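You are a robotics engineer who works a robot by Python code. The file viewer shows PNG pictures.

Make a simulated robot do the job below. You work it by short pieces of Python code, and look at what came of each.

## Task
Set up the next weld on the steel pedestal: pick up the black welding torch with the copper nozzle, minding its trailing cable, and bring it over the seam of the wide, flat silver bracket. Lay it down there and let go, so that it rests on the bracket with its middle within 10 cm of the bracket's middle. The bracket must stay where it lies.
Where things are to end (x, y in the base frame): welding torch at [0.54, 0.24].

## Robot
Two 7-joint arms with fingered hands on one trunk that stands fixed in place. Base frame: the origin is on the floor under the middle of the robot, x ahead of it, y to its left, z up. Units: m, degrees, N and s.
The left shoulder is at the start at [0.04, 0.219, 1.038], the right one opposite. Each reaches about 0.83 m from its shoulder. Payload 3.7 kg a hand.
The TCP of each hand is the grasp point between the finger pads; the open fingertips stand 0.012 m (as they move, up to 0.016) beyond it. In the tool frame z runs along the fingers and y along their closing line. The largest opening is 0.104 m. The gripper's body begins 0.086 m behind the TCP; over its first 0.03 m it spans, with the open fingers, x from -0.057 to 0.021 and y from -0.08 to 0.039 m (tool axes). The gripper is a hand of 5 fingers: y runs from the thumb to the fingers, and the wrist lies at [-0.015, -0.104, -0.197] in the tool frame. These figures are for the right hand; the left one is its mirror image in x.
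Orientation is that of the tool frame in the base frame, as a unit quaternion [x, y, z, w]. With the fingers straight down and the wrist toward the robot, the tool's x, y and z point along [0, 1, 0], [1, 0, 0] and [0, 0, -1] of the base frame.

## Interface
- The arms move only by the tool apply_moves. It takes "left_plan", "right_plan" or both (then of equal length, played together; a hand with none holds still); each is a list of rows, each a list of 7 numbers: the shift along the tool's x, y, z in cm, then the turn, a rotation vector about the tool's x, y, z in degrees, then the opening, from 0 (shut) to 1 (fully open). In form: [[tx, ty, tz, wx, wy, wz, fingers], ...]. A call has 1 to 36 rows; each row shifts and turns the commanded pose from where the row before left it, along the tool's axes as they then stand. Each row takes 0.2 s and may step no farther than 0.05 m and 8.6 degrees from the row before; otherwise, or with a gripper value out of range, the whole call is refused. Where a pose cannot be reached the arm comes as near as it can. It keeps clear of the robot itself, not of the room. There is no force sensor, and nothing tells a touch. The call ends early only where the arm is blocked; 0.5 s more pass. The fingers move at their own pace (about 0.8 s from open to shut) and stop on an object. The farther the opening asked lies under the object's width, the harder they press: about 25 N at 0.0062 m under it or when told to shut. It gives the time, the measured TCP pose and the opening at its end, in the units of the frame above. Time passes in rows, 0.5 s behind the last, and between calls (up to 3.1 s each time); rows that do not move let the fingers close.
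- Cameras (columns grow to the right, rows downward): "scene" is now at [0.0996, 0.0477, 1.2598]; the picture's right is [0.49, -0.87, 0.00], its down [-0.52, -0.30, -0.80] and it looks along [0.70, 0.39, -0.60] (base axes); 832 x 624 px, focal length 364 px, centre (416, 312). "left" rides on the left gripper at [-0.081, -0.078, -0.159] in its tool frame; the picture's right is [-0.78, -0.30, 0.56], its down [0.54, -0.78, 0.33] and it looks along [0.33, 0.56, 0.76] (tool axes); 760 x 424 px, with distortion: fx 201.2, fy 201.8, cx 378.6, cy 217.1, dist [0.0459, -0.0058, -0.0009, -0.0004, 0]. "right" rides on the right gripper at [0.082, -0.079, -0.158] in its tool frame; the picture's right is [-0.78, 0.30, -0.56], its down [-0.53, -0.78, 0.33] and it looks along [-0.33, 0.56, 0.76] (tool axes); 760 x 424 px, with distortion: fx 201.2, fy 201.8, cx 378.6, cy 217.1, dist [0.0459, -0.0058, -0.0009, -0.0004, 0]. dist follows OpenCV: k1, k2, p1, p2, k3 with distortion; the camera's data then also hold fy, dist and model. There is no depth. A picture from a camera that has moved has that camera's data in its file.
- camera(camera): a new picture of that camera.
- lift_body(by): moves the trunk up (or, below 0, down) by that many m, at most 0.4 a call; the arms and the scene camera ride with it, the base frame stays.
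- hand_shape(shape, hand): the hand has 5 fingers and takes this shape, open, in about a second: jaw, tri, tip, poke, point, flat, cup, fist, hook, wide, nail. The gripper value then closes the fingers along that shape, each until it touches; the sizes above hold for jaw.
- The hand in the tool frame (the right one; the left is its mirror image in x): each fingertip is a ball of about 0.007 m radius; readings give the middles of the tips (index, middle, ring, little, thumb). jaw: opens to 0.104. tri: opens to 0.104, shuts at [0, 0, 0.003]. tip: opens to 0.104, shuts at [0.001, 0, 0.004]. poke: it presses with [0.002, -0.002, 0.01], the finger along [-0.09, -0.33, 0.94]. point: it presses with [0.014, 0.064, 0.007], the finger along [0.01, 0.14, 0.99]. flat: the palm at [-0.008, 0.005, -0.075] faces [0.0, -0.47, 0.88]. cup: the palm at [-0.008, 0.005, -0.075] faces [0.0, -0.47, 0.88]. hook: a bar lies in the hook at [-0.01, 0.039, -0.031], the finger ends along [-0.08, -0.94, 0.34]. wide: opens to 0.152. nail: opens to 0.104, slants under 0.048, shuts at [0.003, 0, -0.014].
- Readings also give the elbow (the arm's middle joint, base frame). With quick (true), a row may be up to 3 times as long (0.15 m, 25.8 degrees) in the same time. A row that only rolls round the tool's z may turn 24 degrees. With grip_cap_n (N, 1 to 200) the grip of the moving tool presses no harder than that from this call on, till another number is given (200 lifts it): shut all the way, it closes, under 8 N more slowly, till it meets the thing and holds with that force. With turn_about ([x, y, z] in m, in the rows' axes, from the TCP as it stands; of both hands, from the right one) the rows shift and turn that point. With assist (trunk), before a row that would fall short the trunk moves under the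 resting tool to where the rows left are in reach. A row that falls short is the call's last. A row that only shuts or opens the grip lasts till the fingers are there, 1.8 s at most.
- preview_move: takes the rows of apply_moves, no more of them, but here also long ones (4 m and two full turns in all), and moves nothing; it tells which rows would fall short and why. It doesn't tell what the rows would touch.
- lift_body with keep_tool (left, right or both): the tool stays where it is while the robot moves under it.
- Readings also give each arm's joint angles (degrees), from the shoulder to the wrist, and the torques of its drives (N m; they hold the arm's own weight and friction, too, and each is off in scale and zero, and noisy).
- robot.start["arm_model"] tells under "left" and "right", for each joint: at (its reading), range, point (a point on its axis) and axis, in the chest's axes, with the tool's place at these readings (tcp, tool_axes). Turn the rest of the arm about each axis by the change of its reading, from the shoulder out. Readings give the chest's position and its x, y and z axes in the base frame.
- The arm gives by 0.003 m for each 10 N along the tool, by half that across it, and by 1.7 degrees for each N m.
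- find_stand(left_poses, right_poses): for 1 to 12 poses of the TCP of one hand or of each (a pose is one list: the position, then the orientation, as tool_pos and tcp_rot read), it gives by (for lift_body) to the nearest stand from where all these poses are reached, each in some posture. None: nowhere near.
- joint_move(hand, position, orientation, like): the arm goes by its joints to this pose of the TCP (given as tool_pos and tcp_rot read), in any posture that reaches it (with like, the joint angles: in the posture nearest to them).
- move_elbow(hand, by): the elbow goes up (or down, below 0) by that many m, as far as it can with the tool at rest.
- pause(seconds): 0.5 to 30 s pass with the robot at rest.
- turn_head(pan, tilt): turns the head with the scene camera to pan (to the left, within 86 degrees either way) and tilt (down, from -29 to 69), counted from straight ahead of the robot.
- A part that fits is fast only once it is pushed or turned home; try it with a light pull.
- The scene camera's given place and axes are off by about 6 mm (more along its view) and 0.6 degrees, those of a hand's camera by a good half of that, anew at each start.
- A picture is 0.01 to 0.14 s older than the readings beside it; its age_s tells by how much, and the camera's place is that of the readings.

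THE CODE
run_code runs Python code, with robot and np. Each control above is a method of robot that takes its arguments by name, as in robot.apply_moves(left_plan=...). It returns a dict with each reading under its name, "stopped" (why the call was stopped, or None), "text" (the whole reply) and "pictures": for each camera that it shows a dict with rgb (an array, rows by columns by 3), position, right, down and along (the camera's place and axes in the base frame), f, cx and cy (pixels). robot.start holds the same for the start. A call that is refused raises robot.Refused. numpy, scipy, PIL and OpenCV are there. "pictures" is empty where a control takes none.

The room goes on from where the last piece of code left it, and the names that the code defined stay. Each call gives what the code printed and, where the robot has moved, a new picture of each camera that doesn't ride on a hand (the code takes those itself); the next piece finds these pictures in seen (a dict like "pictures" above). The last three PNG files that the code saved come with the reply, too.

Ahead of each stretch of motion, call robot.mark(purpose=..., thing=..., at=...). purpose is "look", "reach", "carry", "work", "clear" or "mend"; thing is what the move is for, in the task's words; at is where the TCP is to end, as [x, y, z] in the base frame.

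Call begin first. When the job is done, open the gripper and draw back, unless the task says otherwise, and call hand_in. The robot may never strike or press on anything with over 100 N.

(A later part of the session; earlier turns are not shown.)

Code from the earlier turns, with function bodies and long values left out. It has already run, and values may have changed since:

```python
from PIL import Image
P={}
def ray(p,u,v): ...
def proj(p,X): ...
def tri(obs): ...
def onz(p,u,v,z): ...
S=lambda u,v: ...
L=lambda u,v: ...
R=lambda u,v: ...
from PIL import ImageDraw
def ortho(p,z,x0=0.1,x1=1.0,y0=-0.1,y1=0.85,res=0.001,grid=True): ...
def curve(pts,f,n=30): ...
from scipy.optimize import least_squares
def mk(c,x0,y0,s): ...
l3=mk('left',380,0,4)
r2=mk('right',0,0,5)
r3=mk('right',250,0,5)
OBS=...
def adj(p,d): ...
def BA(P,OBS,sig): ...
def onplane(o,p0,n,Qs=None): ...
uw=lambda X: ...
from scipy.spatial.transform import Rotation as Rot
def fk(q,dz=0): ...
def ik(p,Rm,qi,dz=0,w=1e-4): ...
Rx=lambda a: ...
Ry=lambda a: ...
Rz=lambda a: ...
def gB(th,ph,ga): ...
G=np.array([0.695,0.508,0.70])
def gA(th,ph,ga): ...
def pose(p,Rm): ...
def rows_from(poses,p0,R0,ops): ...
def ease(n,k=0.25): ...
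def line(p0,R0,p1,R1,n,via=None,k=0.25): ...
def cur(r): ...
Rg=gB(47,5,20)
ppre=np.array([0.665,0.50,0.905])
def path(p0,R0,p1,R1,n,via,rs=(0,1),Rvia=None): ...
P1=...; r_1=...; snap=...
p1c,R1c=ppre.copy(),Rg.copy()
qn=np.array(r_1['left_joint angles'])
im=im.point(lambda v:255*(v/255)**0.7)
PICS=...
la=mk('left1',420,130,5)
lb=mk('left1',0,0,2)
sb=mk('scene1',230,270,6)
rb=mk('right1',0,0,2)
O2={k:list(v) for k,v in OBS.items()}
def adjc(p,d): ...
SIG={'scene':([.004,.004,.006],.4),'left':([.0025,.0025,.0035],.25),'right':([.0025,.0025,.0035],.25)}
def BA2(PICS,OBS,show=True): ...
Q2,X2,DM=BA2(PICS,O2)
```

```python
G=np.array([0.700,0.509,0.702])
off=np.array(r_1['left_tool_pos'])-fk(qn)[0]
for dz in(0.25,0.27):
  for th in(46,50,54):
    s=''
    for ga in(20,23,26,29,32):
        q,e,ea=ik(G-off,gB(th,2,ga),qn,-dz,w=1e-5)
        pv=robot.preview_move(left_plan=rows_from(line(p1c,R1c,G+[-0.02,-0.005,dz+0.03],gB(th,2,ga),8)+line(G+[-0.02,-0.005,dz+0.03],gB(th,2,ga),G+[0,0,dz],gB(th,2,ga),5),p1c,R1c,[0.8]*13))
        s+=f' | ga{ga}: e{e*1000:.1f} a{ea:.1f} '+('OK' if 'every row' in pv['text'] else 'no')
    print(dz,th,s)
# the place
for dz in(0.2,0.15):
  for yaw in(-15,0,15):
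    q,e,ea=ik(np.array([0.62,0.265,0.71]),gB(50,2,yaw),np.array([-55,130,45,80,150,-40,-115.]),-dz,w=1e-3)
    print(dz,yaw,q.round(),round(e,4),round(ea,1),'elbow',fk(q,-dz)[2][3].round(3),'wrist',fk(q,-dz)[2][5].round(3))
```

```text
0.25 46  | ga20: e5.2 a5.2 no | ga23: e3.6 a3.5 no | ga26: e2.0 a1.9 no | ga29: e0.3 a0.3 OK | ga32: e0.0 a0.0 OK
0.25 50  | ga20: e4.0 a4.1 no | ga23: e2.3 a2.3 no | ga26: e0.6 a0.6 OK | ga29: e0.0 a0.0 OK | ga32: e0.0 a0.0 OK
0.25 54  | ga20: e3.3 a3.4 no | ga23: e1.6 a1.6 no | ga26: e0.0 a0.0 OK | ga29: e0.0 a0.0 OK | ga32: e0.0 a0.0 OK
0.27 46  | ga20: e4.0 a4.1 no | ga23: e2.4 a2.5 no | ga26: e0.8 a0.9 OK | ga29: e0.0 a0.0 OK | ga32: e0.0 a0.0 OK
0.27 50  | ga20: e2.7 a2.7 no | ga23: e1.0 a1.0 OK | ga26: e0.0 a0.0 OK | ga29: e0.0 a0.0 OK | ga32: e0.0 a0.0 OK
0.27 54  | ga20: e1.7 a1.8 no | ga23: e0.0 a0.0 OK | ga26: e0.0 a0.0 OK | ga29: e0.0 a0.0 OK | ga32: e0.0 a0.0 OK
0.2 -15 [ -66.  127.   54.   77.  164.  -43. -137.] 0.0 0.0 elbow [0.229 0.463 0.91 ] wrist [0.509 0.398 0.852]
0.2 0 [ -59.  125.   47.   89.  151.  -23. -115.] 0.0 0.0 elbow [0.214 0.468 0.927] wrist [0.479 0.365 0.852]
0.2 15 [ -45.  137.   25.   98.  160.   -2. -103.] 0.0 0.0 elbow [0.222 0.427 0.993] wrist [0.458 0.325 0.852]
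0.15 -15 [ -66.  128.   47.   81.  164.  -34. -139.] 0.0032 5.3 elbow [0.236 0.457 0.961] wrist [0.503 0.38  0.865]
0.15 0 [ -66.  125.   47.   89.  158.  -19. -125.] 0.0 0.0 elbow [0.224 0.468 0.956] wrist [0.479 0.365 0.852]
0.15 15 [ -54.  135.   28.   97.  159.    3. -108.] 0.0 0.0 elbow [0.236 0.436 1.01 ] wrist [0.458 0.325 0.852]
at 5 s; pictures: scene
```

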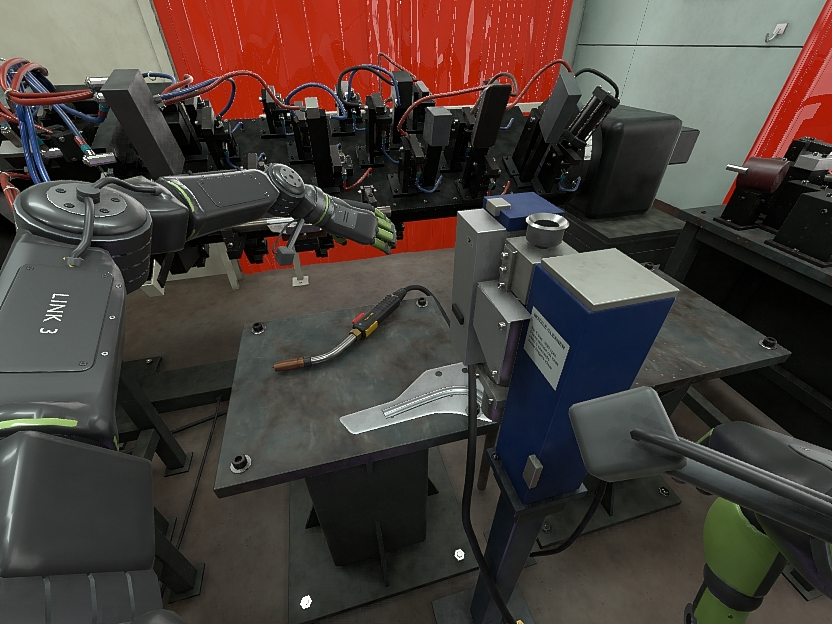

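```python
Rg2=gB(50,2,26);up=np.array([0,0,0.27])
ok=True
for yaw in(-12,0,14):
    Rp=gB(50,2,yaw);Pp=np.array([0.62,0.27,0.708])
    ps=line(p1c,R1c,G+up,Rg2,6)+line(G+up,Rg2,G+up+[-0.005,-0.005,0.05],Rg2,4)+line(G+up+[-0.005,-0.005,0.05],Rg2,Pp+up+[0,0.01,0.04],Rp,16,via=G+up+[-0.01,-0.16,0.06])+line(Pp+up+[0,0.01,0.04],Rp,Pp+up,Rp,4)
    t=robot.preview_move(left_plan=rows_from(ps,p1c,R1c,[0.8]*len(ps)))['text'].split('\n')[0];print(yaw,t[:250]);ok&='every row' in t
if ok:
    robot.mark(purpose='reach',thing='welding torch',at=[0.700,0.509,0.702])
    r=robot.lift_body(by=-0.125,keep_tool='left');print(r['text'])
    if r['stopped'] is None and abs(r['left_tool_pos'][2]-0.905)<0.01:
        r=robot.lift_body(by=-0.145);print(r['text'])
    r_2=r;P2=snap('2')
```

```text
-12 every row is in reach
0 every row is in reach
14 every row is in reach
time_s: 8.0
left_tool_pos: [0.6654, 0.4982, 0.9042]
left_tcp_rot: [0.905, 0.142, 0.385, -0.109]
left_grip_width: 0.0799
left_shape: jaw
left_fingertips: [[-0.0061, 0.0482, 0.0036], [0.011, 0.0495, 0.0042], [0.0269, 0.0499, -0.0002], [0.0419, 0.0497, -0.0149], [-0.0013, -0.0489, 0.0033]]
left_joint angles: [-54.2, 131.9, 41.3, 42.2, 158.0, -54.0, -114.6]
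left_joint torques: [14.44, 7.93, 5.6, -3.05, 0.44, 0.56, 0.11]
left_elbow: [0.2311, 0.4455, 1.0315]
right_tool_pos: [0.2848, -0.0564, 0.8568]
right_tcp_rot: [0.707, 0.707, -0.001, 0.0]
right_grip_width: 0.1034
right_shape: jaw
right_fingertips: [[0.0057, 0.0586, 0.0027], [-0.0113, 0.0592, 0.0037], [-0.028, 0.0588, 0.0003], [-0.0432, 0.0567, -0.0191], [-0.0002, -0.0588, 0.0025]]
right_joint angles: [123.0, 27.6, -78.6, 140.2, 95.1, -98.8, 112.6]
right_joint torques: [9.88, 0.11, 4.39, -3.78, -0.93, -0.18, -0.03]
right_elbow: [0.2812, -0.3477, 1.0749]
trunk travel left (down, up): [-0.15, 0.321]
chest position: [0.0013, 0.0014, 0.9121]
chest axes: [[1.0, 0.0, -0.0009], [0.0, 1.0, -0.0015], [0.0009, 0.0015, 1.0]]
head pan, tilt: [29.5, 36.8]
time_s: 10.3
left_tool_pos: [0.6635, 0.4982, 0.7608]
left_tcp_rot: [0.905, 0.142, 0.385, -0.109]
left_grip_width: 0.0799
left_shape: jaw
left_fingertips: [[-0.0061, 0.0482, 0.0036], [0.011, 0.0495, 0.0042], [0.0269, 0.0499, -0.0002], [0.0419, 0.0497, -0.0149], [-0.0013, -0.0489, 0.0033]]
left_joint angles: [-54.3, 131.8, 41.4, 42.5, 157.9, -53.8, -114.6]
left_joint torques: [14.06, 8.0, 5.92, -2.89, 0.5, 0.58, 0.08]
left_elbow: [0.2296, 0.4474, 0.8881]
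right_tool_pos: [0.283, -0.059, 0.7131]
right_tcp_rot: [0.707, 0.707, -0.001, 0.0]
right_grip_width: 0.1034
right_shape: jaw
right_fingertips: [[0.0057, 0.0586, 0.0027], [-0.0113, 0.0592, 0.0037], [-0.028, 0.0588, 0.0003], [-0.0432, 0.0567, -0.0191], [-0.0002, -0.0588, 0.0025]]
right_joint angles: [123.0, 27.7, -78.8, 140.5, 94.9, -98.7, 112.8]
right_joint torques: [9.99, -0.77, 4.6, -3.68, -0.93, -0.18, 0.03]
right_elbow: [0.2819, -0.347, 0.929]
trunk travel left (down, up): [-0.005, 0.466]
chest position: [0.0006, 0.0003, 0.7676]
chest axes: [[1.0, 0.0, -0.0007], [0.0, 1.0, -0.0015], [0.0007, 0.0015, 1.0]]
head pan, tilt: [29.5, 36.8]
at 10 s; pictures: scene, left_2.png, right_2.png
```

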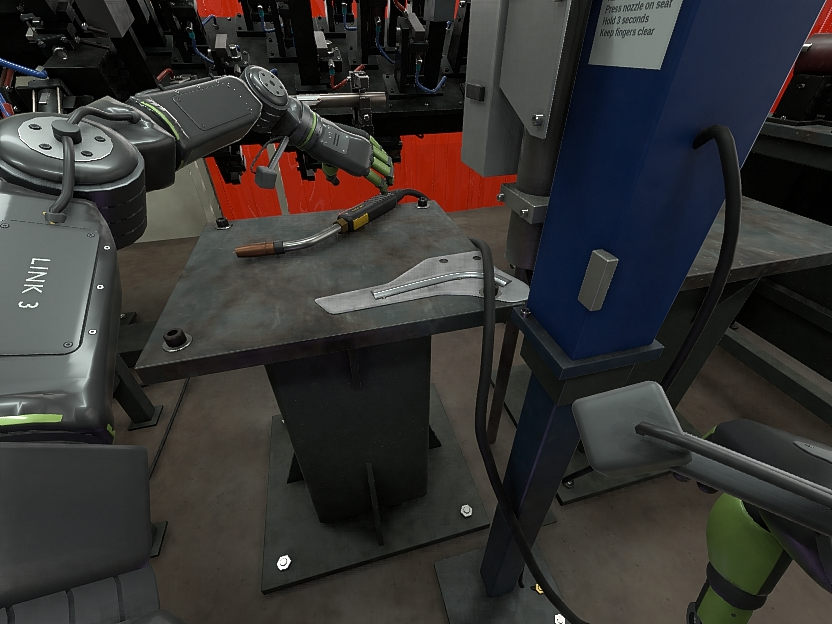

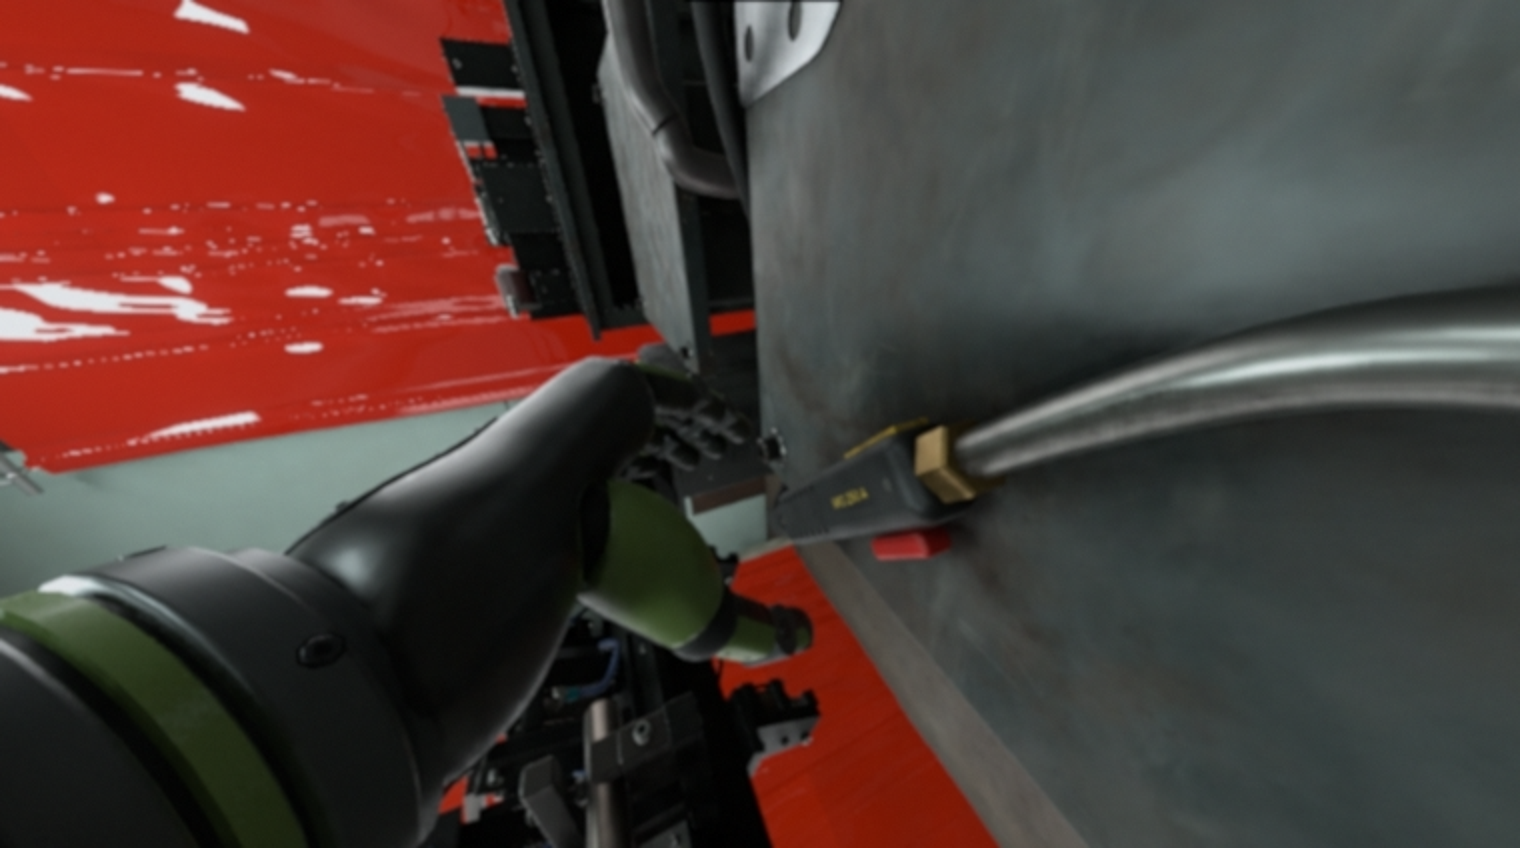

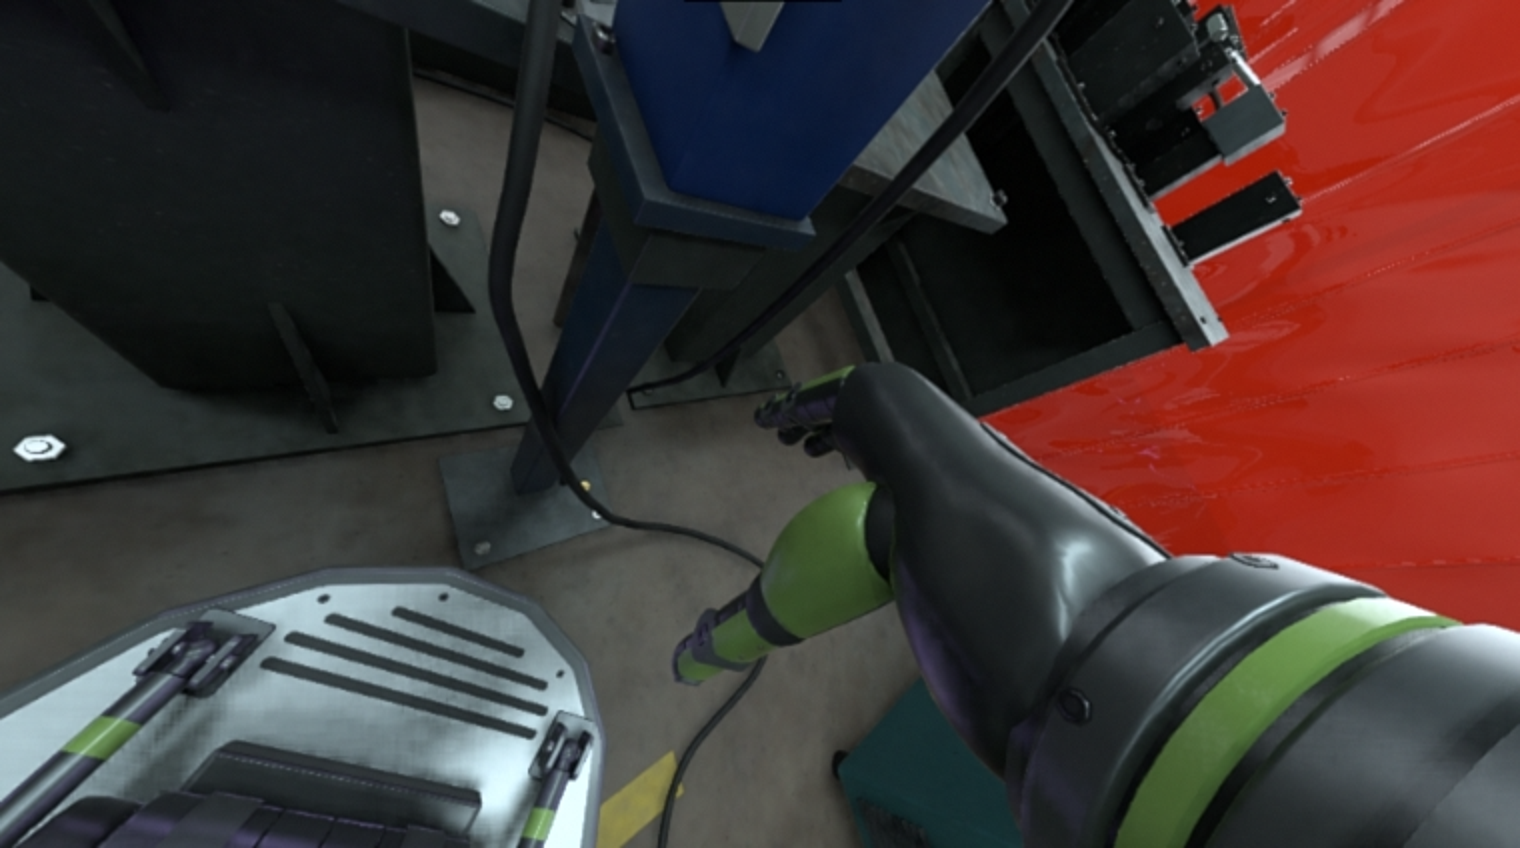

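```python
def cal(D): return {c:adjc(D[c],DM[c]) for c in D}
C2=cal(P2)
def overlay(p,pts,box,s,fn,g=0.75):
    im=Image.fromarray(p['rgb']).crop(box).point(lambda v:255*(v/255)**g);im=im.resize((im.width*s,im.height*s),Image.BICUBIC);d=ImageDraw.Draw(im)
    for X in pts:
        u,v=proj(p,X)[0];u=(u-box[0]+.5)*s-.5;v=(v-box[1]+.5)*s-.5
        d.ellipse([u-3,v-3,u+3,v+3],outline=(0,255,0))
    im.save(fn)
pts=[X2[k] for k in['screw','screw2','textA','textM','trig rear out','nut','boltfar','hole','hole2','brk c1','brk corner','farcorner','seam a','seam b']]
pc,Rc=cur(r_2);tips=pc+np.array(r_2['left_fingertips'])@Rc.T
overlay(C2['left'],pts+list(tips),(320,170,540,350),7,'a.png')
overlay(C2['scene'],pts+list(tips),(220,120,560,350),5,'b.png')
```

```text
at 10 s; pictures: a.png, b.png
```

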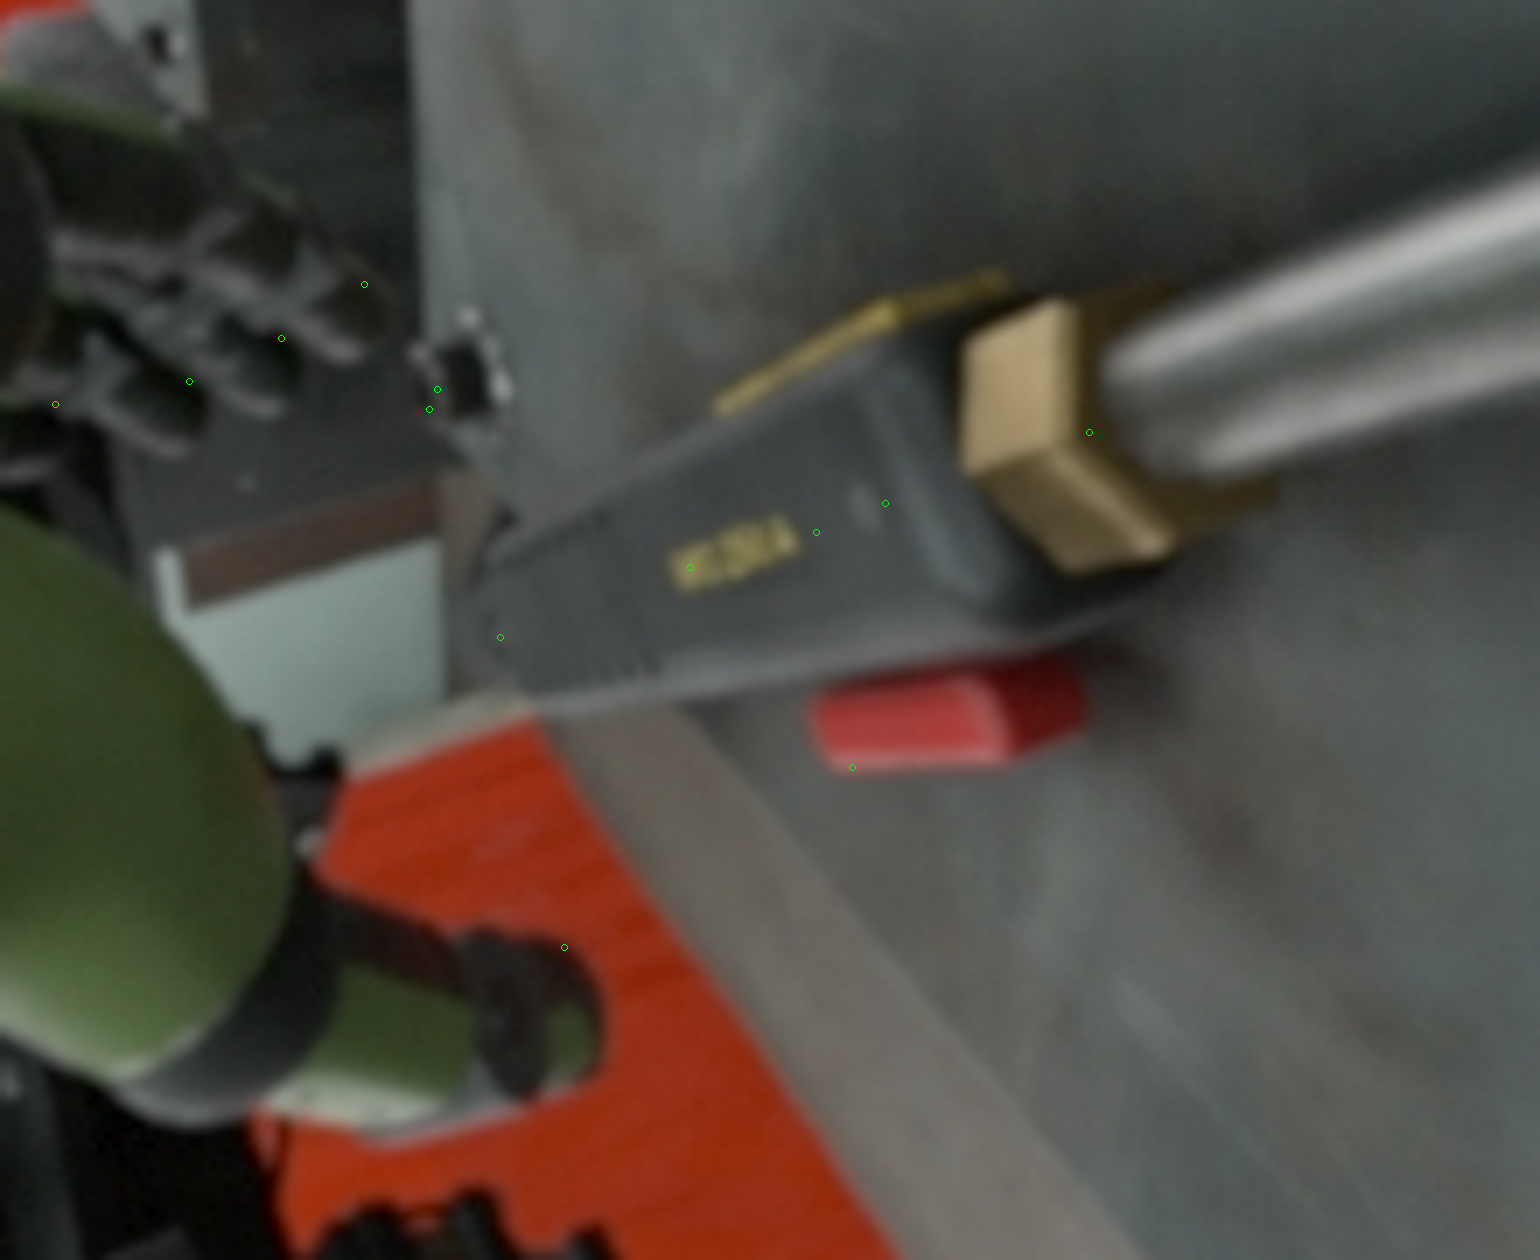

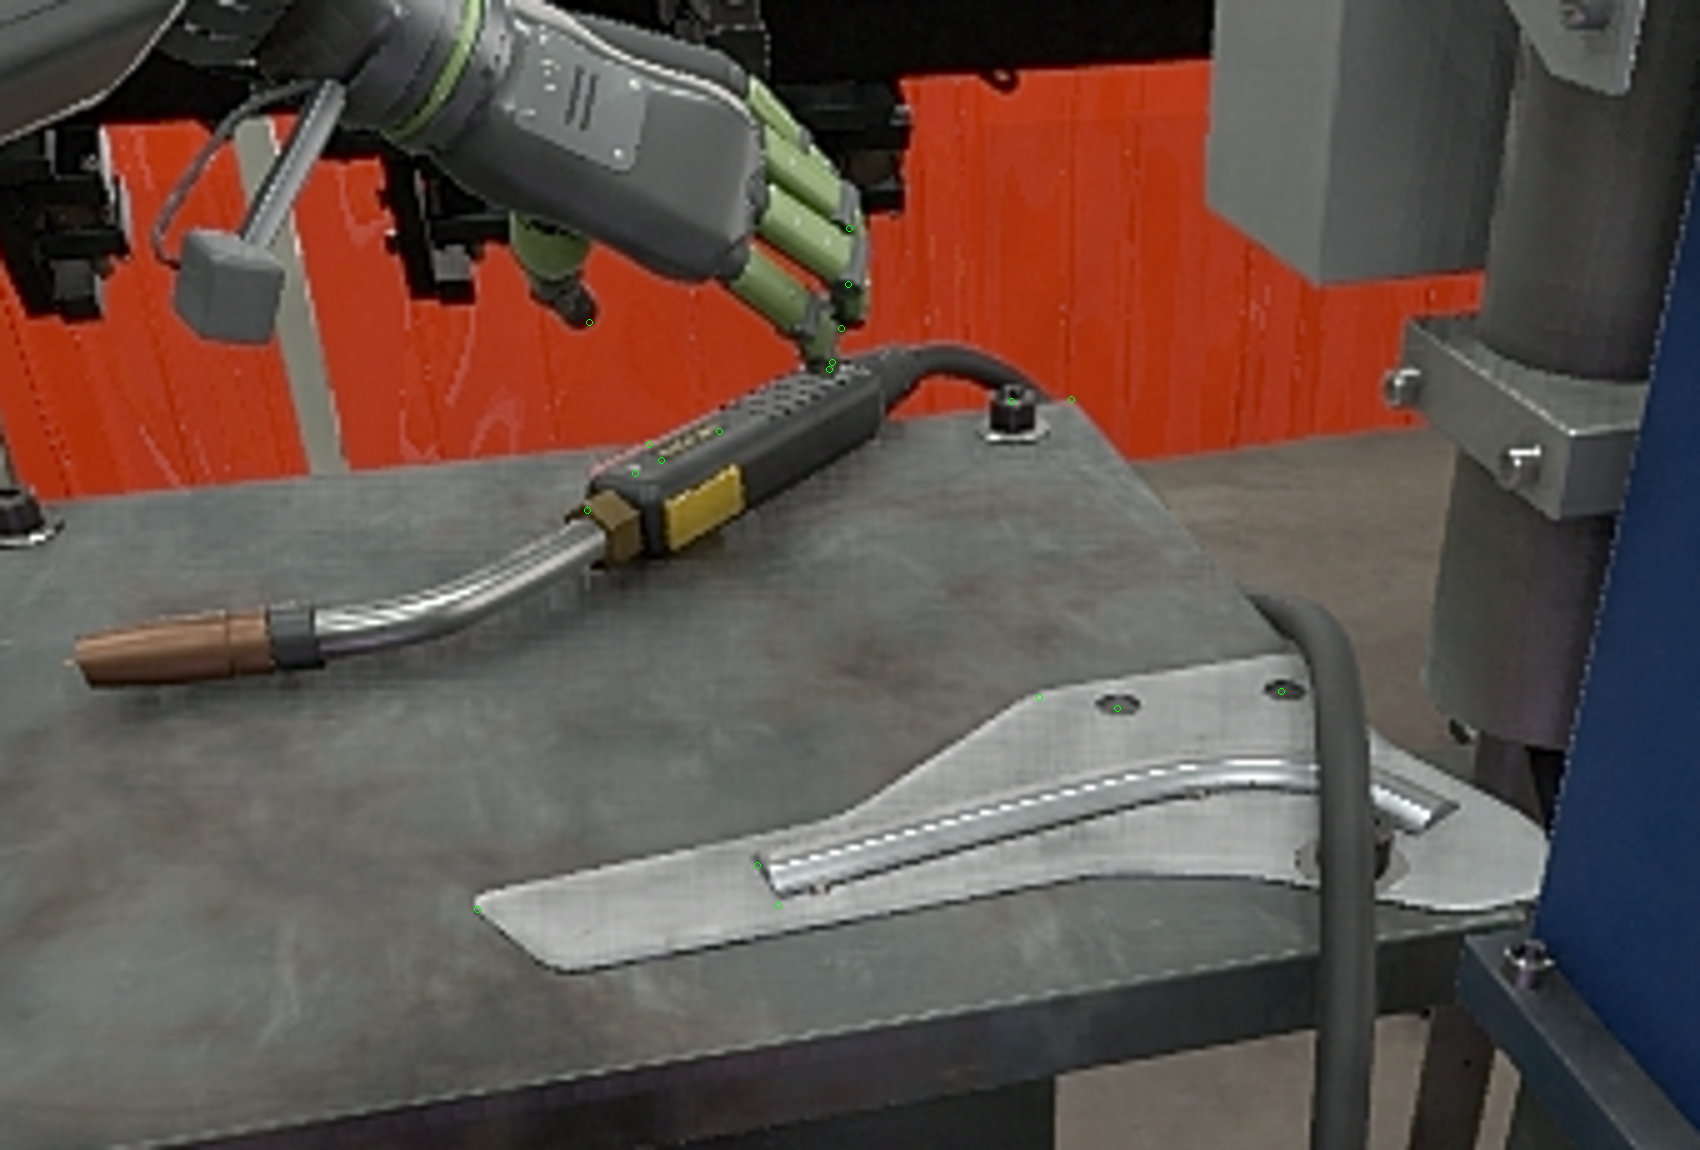

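```python
PICS.update({'scene2':('scene',P2['scene']),'left2':('left',P2['left'])})
lc=mk('left2',320,170,7);sc=mk('scene2',220,120,5);ld=mk('left2',0,0,2)
O3={k:list(v) for k,v in O2.items()}
O3['screw']+=[lc(864,505),sc(634,467)]
O3['textA']+=[lc(795,535),sc(657,454)]
O3['textM']+=[lc(675,572),sc(716,427)]
O3['trig rear out']+=[lc(832,772)]
O3['nut']+=[lc(1062,447)]
O3['hole']+=[sc(1118,704),ld(795,20)]
O3['hole2']+=[sc(1284,689),ld(749,43)]
O3['brk c1']+=[sc(474,900)]
O3['boltfar']+=[sc(1013,392)]
O3['farcorner']+=[sc(1073,402)]
O3['seam a']+=[sc(757,855)];O3['seam b']+=[sc(780,897)]
O3['lowscrew']+=[sc(1522,460)];O3['lowscrew2']+=[sc(1404,384)];O3['plate screw']+=[sc(1528,950)]
O3['floorbolt1']+=[('scene2',283.5,562.5)];O3['floorbolt2']+=[('scene2',466.5,510.5)]
O3['boxbot near']=[sc(1320,283),sb(1412,570),r3(203,608)]
O3['boxbot far']=[sc(1208,210),l3(295,170)]
del O3['brk far']
FIX=[(lc(352,312),tips[0],2),(lc(262,365),tips[1],2),(lc(168,412),tips[2],2),(sc(577,308),tips[4],1.5),(sc(820,358),tips[0],1.5)]
import inspect
def BA3(PICS,OBS,FIX):
    cams=list(SIG);pics=list(PICS);names=list(OBS)
    X0=np.array([tri([(PICS[c][1],u,v) for c,u,v in OBS[n]])[0] for n in names]);nc=18+6*len(pics)
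    def cam(x): return {k:adjc(PICS[k][1],x[6*cams.index(PICS[k][0]):][:6]+x[18+6*i:][:6]) for i,k in enumerate(pics)}
    def res(x):
        Qq=cam(x);X=x[nc:].reshape(-1,3);r=[]
        for n,Xi in zip(names,X):
            for c,u,v in OBS[n]: r+=list((pj(Qq[c],Xi)-[u,v])/0.6)
        for (c,u,v),Xi,s in FIX: r+=list((pj(Qq[c],Xi)-[u,v])/s)
        for i,c in enumerate(cams): r+=list(x[6*i:6*i+3]/SIG[c][0])+list(x[6*i+3:6*i+6]/np.radians(SIG[c][1]))
        for i,c in enumerate(pics): r+=list(x[18+6*i:][:3]/0.0008)+list(x[21+6*i:][:3]/np.radians(0.1))
        return np.array(r)
    s=least_squares(res,np.r_[np.zeros(nc),X0.ravel()],loss='soft_l1',f_scale=2,x_scale=0.01)
    x=s.x;Qq=cam(x);X=x[nc:].reshape(-1,3);D={c:x[6*i:6*i+6] for i,c in enumerate(cams)}
    for c in cams: print(c,D[c][:3].round(4),np.degrees(D[c][3:]).round(2))
    for n,Xi in zip(names,X): print(n,Xi.round(4),[round(float(np.linalg.norm(pj(Qq[c],Xi)-[u,v])),1) for c,u,v in OBS[n]])
    print([(pj(Qq[c],Xi)-[u,v]).round(1) for (c,u,v),Xi,s in FIX])
    return Qq,dict(zip(names,X)),D
def pj(p,X):
    c=(X-p['position']);x=c@p['right']/(c@p['along']);y=c@p['down']/(c@p['along'])
    if 'dist' in p:
        k1,k2,p1,p2,k3=p['dist'];r2=x*x+y*y;f=1+k1*r2+k2*r2**2
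        x,y=x*f+2*p1*x*y+p2*(r2+2*x*x),y*f+p1*(r2+2*y*y)+2*p2*x*y
    return np.array([x*p['f']+p['cx'],y*p.get('fy',p['f'])+p['cy']])
Q3,X3,DM=BA3(PICS,O3,FIX)
```

```text
scene [-0.002   0.0037  0.0102] [ 0.23 -0.51 -0.01]
left [ 0.0035 -0.0009  0.0043] [-0.1  -0.13  0.02]
right [ 0.0035 -0.0043  0.0014] [-0.25  0.21  0.18]
brk c1 [0.4054 0.3947 0.6821] [0.1, 0.4, 0.5, 0.3, 0.1, 0.2]
hole [0.6    0.285  0.6833] [0.4, 0.3, 0.4, 0.5, 0.2, 0.1, 0.1, 0.4]
hole2 [0.6363 0.2402 0.684 ] [0.4, 0.4, 0.7, 0.1, 0.4, 0.3, 0.5]
seam a [0.4596 0.3338 0.6863] [0.6, 0.1, 0.3, 0.2]
seam b [0.4519 0.3209 0.6806] [0.8, 0.9, 0.8, 0.3]
brk corner [0.5968 0.3134 0.6819] [0.1, 0.9, 0.7, 0.4, 0.5, 1.1]
brk inner [0.4977 0.3264 0.6835] [1.1, 0.2, 0.8]
tablecorner [0.2007 0.4781 0.6877] [0.2, 0.2]
bolt [0.2488 0.4704 0.7093] [0.4, 0.4]
boltfar [0.8084 0.443  0.6976] [0.1, 1.1, 0.1, 0.9]
floorbolt1 [0.233  0.475  0.0381] [0.5, 0.5, 0.3, 0.3, 0.3]
floorbolt2 [0.5449 0.163  0.0338] [0.1, 0.3, 0.3, 0.3]
nozbase [0.4735 0.5461 0.6989] [0.2, 0.1, 0.1]
screw [0.6238 0.5064 0.7152] [0.6, 0.6, 0.4, 0.3, 0.4, 0.4, 0.2]
cap1 [0.4448 0.1051 1.0802] [0.4, 0.2]
cap2 [0.3881 0.048  1.0798] [0.5, 0.3, 0.2]
cap3 [0.5062 0.0458 1.0803] [0.6, 0.5]
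lab1 [0.4355 0.1018 1.0302] [0.4, 0.3]
lab2 [0.3916 0.0558 1.029 ] [0.9, 0.3, 0.6]
lab3 [0.4381 0.102  0.9688] [0.3, 0.3]
mid1 [0.4774 0.1784 1.0126] [0.0, 0.0]
mid2 [0.416  0.1182 1.0158] [0.4, 0.3]
midscrew [0.4164 0.1261 1.0087] [0.1, 0.1, 0.0]
sc2 [0.4727 0.1482 1.0224] [0.1, 0.1]
sc3 [0.4687 0.1484 1.0444] [0.3, 0.2]
handle bot [0.4721 0.193  0.9448] [0.5, 0.4]
handle top [0.4906 0.2151 0.9581] [0.5, 0.3]
lowscrew [0.4506 0.1309 0.8476] [0.2, 0.6, 0.4, 0.7]
lowscrew2 [0.4839 0.1663 0.8478] [0.4, 0.3, 0.5, 0.6]
plate screw [0.4379 0.1084 0.746 ] [0.4, 1.0, 0.6, 1.1]
screw2 [0.7595 0.5058 0.7181] [0.1, 0.2]
farcorner [0.86   0.4387 0.6811] [0.4, 0.6, 0.9, 0.8]
textA [0.6404 0.5068 0.715 ] [0.3, 0.4, 0.7, 0.2, 0.5]
textM [0.6766 0.5058 0.7146] [0.1, 0.5, 0.2, 0.2, 0.3]
trig rear out [0.6707 0.5388 0.7055] [0.2, 0.3, 0.1]
nut [0.5949 0.5071 0.7113] [0.3, 0.6, 0.3]
boxbot near [0.4741 0.1832 0.8683] [0.5, 0.2, 0.5]
boxbot far [0.5222 0.2301 0.8669] [0.7, 0.7]
[array([-0.3, -1. ]), array([ 0.7, -0.9]), array([ 0.8, -1.5]), array([0.8, 0.9]), array([0.5, 0.3])]
at 10 s; pictures: none, as the robot has not moved
```

```python
G=np.array([0.700,0.506,0.7015])
pc,Rc=cur(r_2)
for ga in(24,25,26,27):
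    Rg2=gB(50,2,ga)
    ps=line(pc,Rc,G,Rg2,9,via=[0.697,0.507,0.742],k=0.35)
    rows=rows_from(ps,pc,Rc,list(np.linspace(0.8,0.74,9)))
    t=robot.preview_move(left_plan=rows)['text'];print(ga,t[:300])
    q,e,ea=ik(G-(pc-fk(np.array(r_2['left_joint angles']),-0.27)[0]),Rg2,np.array(r_2['left_joint angles']),-0.27,w=1e-4);print(q.round(1),e,ea)
    if 'every row' in t and ea<0.1: break
r=robot.apply_moves(left_plan=rows);print(r['text']);r_3=r
P3=snap('3',cams=('left','scene'));C3=cal(P3)
pc,Rc=cur(r);tips=pc+np.array(r['left_fingertips'])@Rc.T;print(tips.round(4))
pts=[X3[k] for k in['screw','screw2','textA','textM','trig rear out','nut']]
overlay(C3['left'],pts+list(tips),(300,170,540,370),6,'a.png')
overlay(C3['scene'],pts+list(tips),(220,120,460,280),6,'b.png')
```

```text
24 every row is in reach
left fingertips at the last pose, as now bent (base frame): [[0.719, 0.463, 0.691], [0.73, 0.466, 0.704], [0.737, 0.467, 0.719], [0.736, 0.466, 0.74], [0.682, 0.552, 0.699]]
[ -66.   132.8   46.1   38.7  164.   -44.2 -120.2] 0.00021582566828693474 0.21814646829913883
25 every row is in reach
left fingertips at the last pose, as now bent (base frame): [[0.72, 0.463, 0.691], [0.731, 0.466, 0.704], [0.738, 0.468, 0.719], [0.737, 0.467, 0.74], [0.681, 0.552, 0.699]]
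[ -65.7  132.6   46.    39.5  163.1  -43.2 -118.8] 6.014686928405227e-09 5.675215624853007e-06
time_s: 12.8
left_tool_pos: [0.7019, 0.504, 0.7002]
left_tcp_rot: [0.887, 0.189, 0.407, -0.107]
left_grip_width: 0.0751
left_shape: jaw
left_fingertips: [[-0.006, 0.0455, 0.0039], [0.011, 0.0456, 0.0047], [0.0274, 0.0469, 0.0007], [0.0427, 0.0467, -0.014], [0.0007, -0.0471, 0.0038]]
left_joint angles: [-67.5, 132.0, 51.2, 39.0, 157.6, -43.9, -116.6]
left_joint torques: [15.72, 6.09, 5.84, -2.78, 0.47, 0.45, 0.1]
left_elbow: [0.2526, 0.4432, 0.8423]
right_tool_pos: [0.2834, -0.0591, 0.7114]
right_tcp_rot: [0.707, 0.707, -0.001, 0.0]
right_grip_width: 0.1034
right_shape: jaw
right_fingertips: [[0.0057, 0.0586, 0.0027], [-0.0113, 0.0592, 0.0037], [-0.028, 0.0588, 0.0003], [-0.0432, 0.0567, -0.0191], [-0.0002, -0.0588, 0.0025]]
right_joint angles: [122.9, 27.6, -78.9, 140.6, 94.8, -98.6, 112.9]
right_joint torques: [10.41, -0.6, 4.67, -3.91, -0.86, -0.28, -0.04]
right_elbow: [0.2819, -0.347, 0.929]
left joints allow a turn about the tool's z of: [0.0, -70.0]
trunk travel left (down, up): [-0.005, 0.466]
chest position: [0.0008, 0.0003, 0.768]
chest axes: [[1.0, 0.0, -0.0009], [0.0, 1.0, -0.0015], [0.0009, 0.0015, 1.0]]
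head pan, tilt: [29.5, 36.8]
[[0.7202 0.4626 0.6915]
 [0.7309 0.4671 0.7039]
 [0.7386 0.4686 0.719 ]
 [0.7376 0.4675 0.7401]
 [0.685  0.5481 0.7   ]]
at 13 s; pictures: scene, left_3.png, a.png, b.png
```

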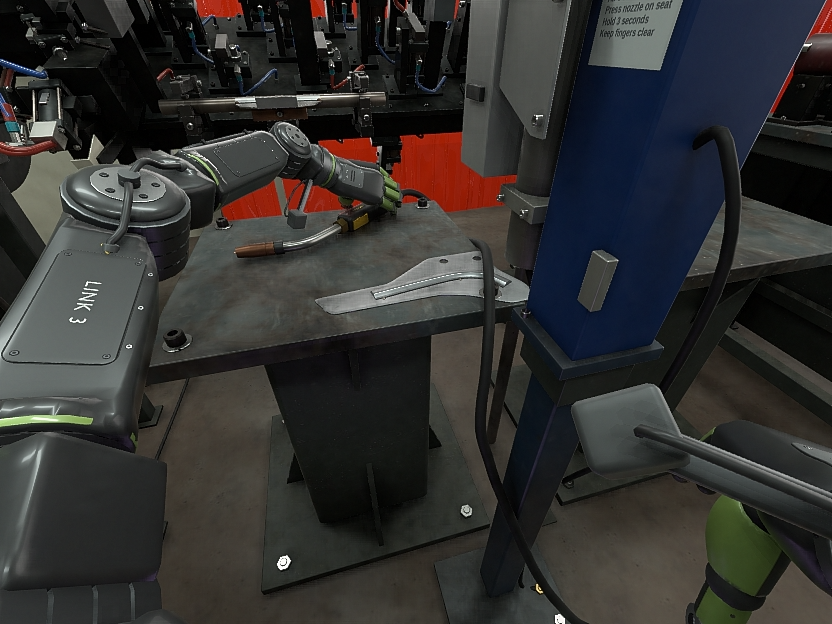

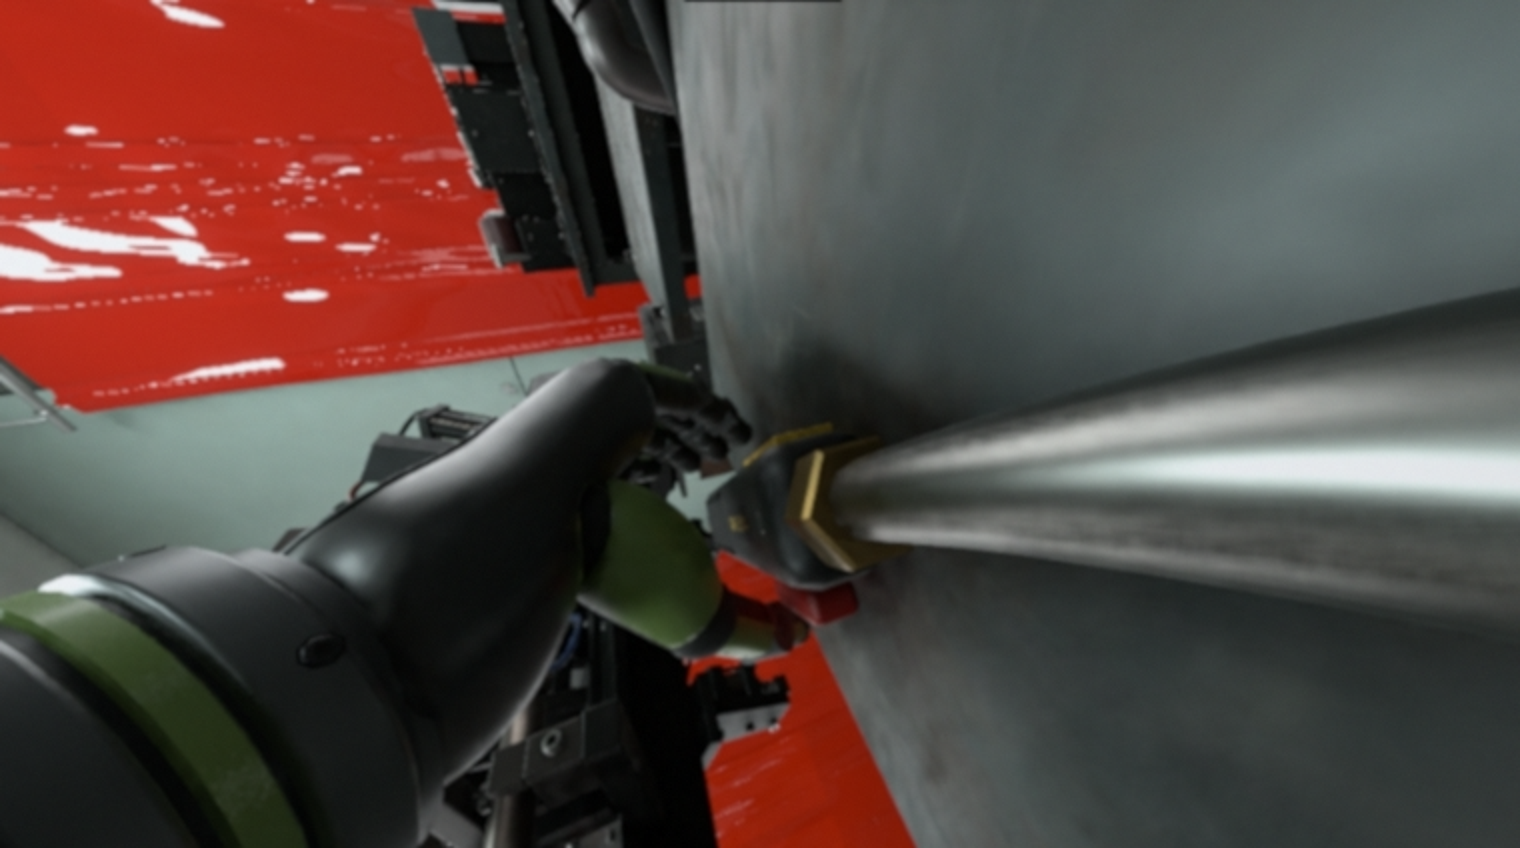

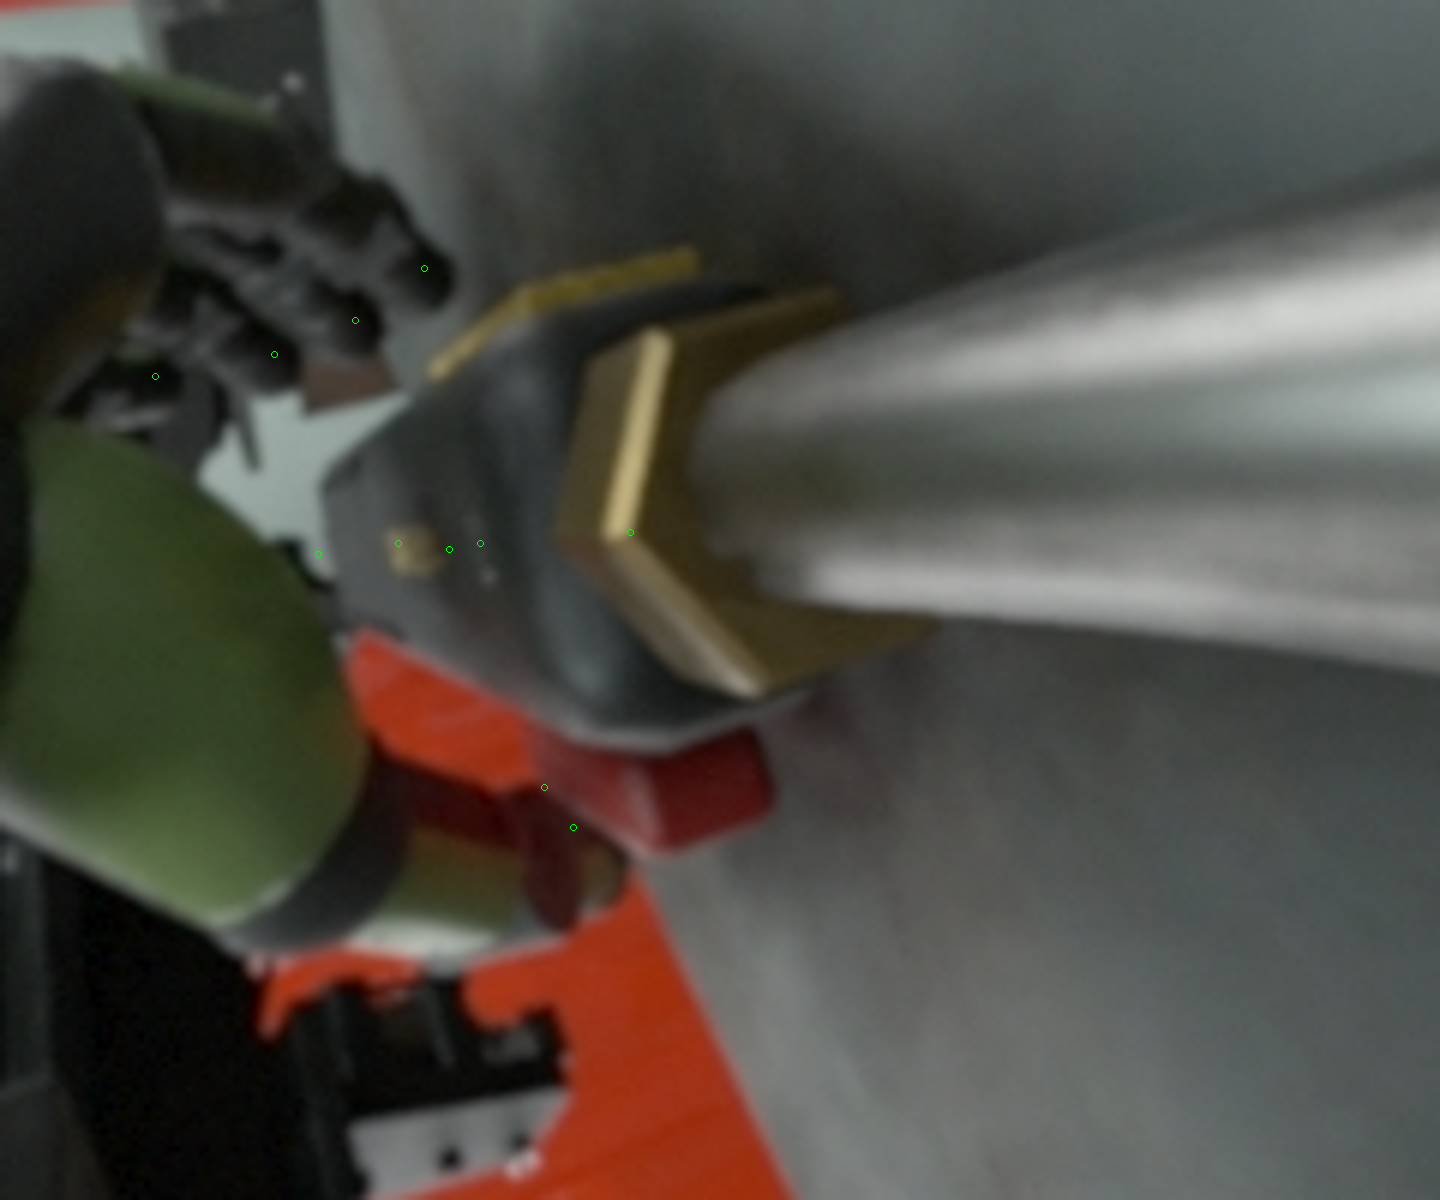

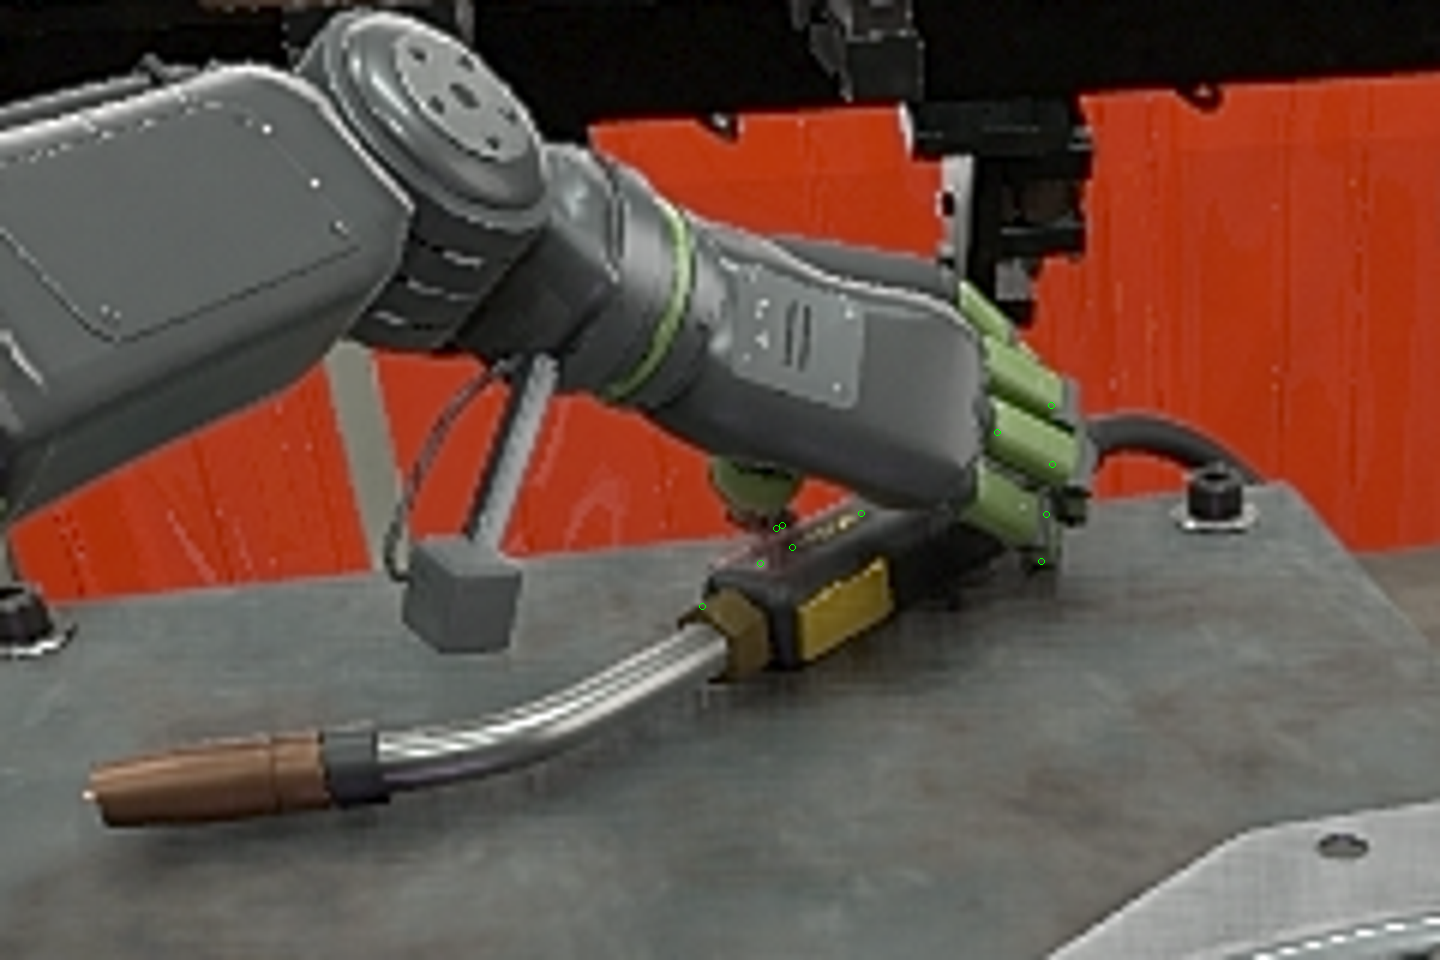

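```python
r=robot.apply_moves(left_plan=[[0,0,0,0,0,0,o] for o in(0.55,0.4,0.0)]);print(r['text']);r_4=r
P4=snap('4',cams=('left','scene'));C4=cal(P4)
pc,Rc=cur(r);tips=pc+np.array(r['left_fingertips'])@Rc.T;print(tips.round(4))
overlay(C4['left'],pts+list(tips),(300,170,540,370),6,'a.png')
overlay(C4['scene'],pts+list(tips),(220,120,460,280),6,'b.png')
```

```text
time_s: 15.1
left_tool_pos: [0.7016, 0.5061, 0.7014]
left_tcp_rot: [0.888, 0.188, 0.407, -0.107]
left_grip_width: 0.0464
left_shape: jaw
left_fingertips: [[-0.0059, 0.0319, 0.0035], [0.0112, 0.0365, 0.0038], [0.0274, 0.0345, 0.0], [0.042, 0.023, -0.0121], [-0.0005, -0.0263, 0.0031]]
left_joint angles: [-67.5, 132.1, 51.3, 38.8, 157.6, -44.2, -116.7]
left_joint torques: [14.98, 4.13, 5.24, -3.18, 0.35, 0.53, 0.07]
left_elbow: [0.251, 0.4431, 0.8438]
right_tool_pos: [0.2833, -0.0592, 0.7114]
right_tcp_rot: [0.707, 0.707, -0.001, 0.0]
right_grip_width: 0.1034
right_shape: jaw
right_fingertips: [[0.0057, 0.0586, 0.0027], [-0.0113, 0.0592, 0.0037], [-0.028, 0.0588, 0.0003], [-0.0432, 0.0567, -0.0191], [-0.0002, -0.0588, 0.0025]]
right_joint angles: [122.9, 27.6, -79.0, 140.6, 94.8, -98.6, 113.0]
right_joint torques: [10.36, -0.32, 4.56, -3.92, -0.85, -0.25, -0.04]
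right_elbow: [0.2789, -0.3493, 0.93]
left joints allow a turn about the tool's z of: [0.0, -70.0]
trunk travel left (down, up): [-0.005, 0.466]
chest position: [0.0007, 0.0002, 0.768]
chest axes: [[1.0, 0.0, -0.0008], [0.0, 1.0, -0.0013], [0.0008, 0.0013, 1.0]]
head pan, tilt: [29.5, 36.8]
[[0.7139 0.4769 0.6935]
 [0.7262 0.4771 0.7061]
 [0.7325 0.4816 0.721 ]
 [0.7282 0.4915 0.7404]
 [0.6924 0.5309 0.7   ]]
at 15 s; pictures: scene, left_4.png, a.png, b.png
```

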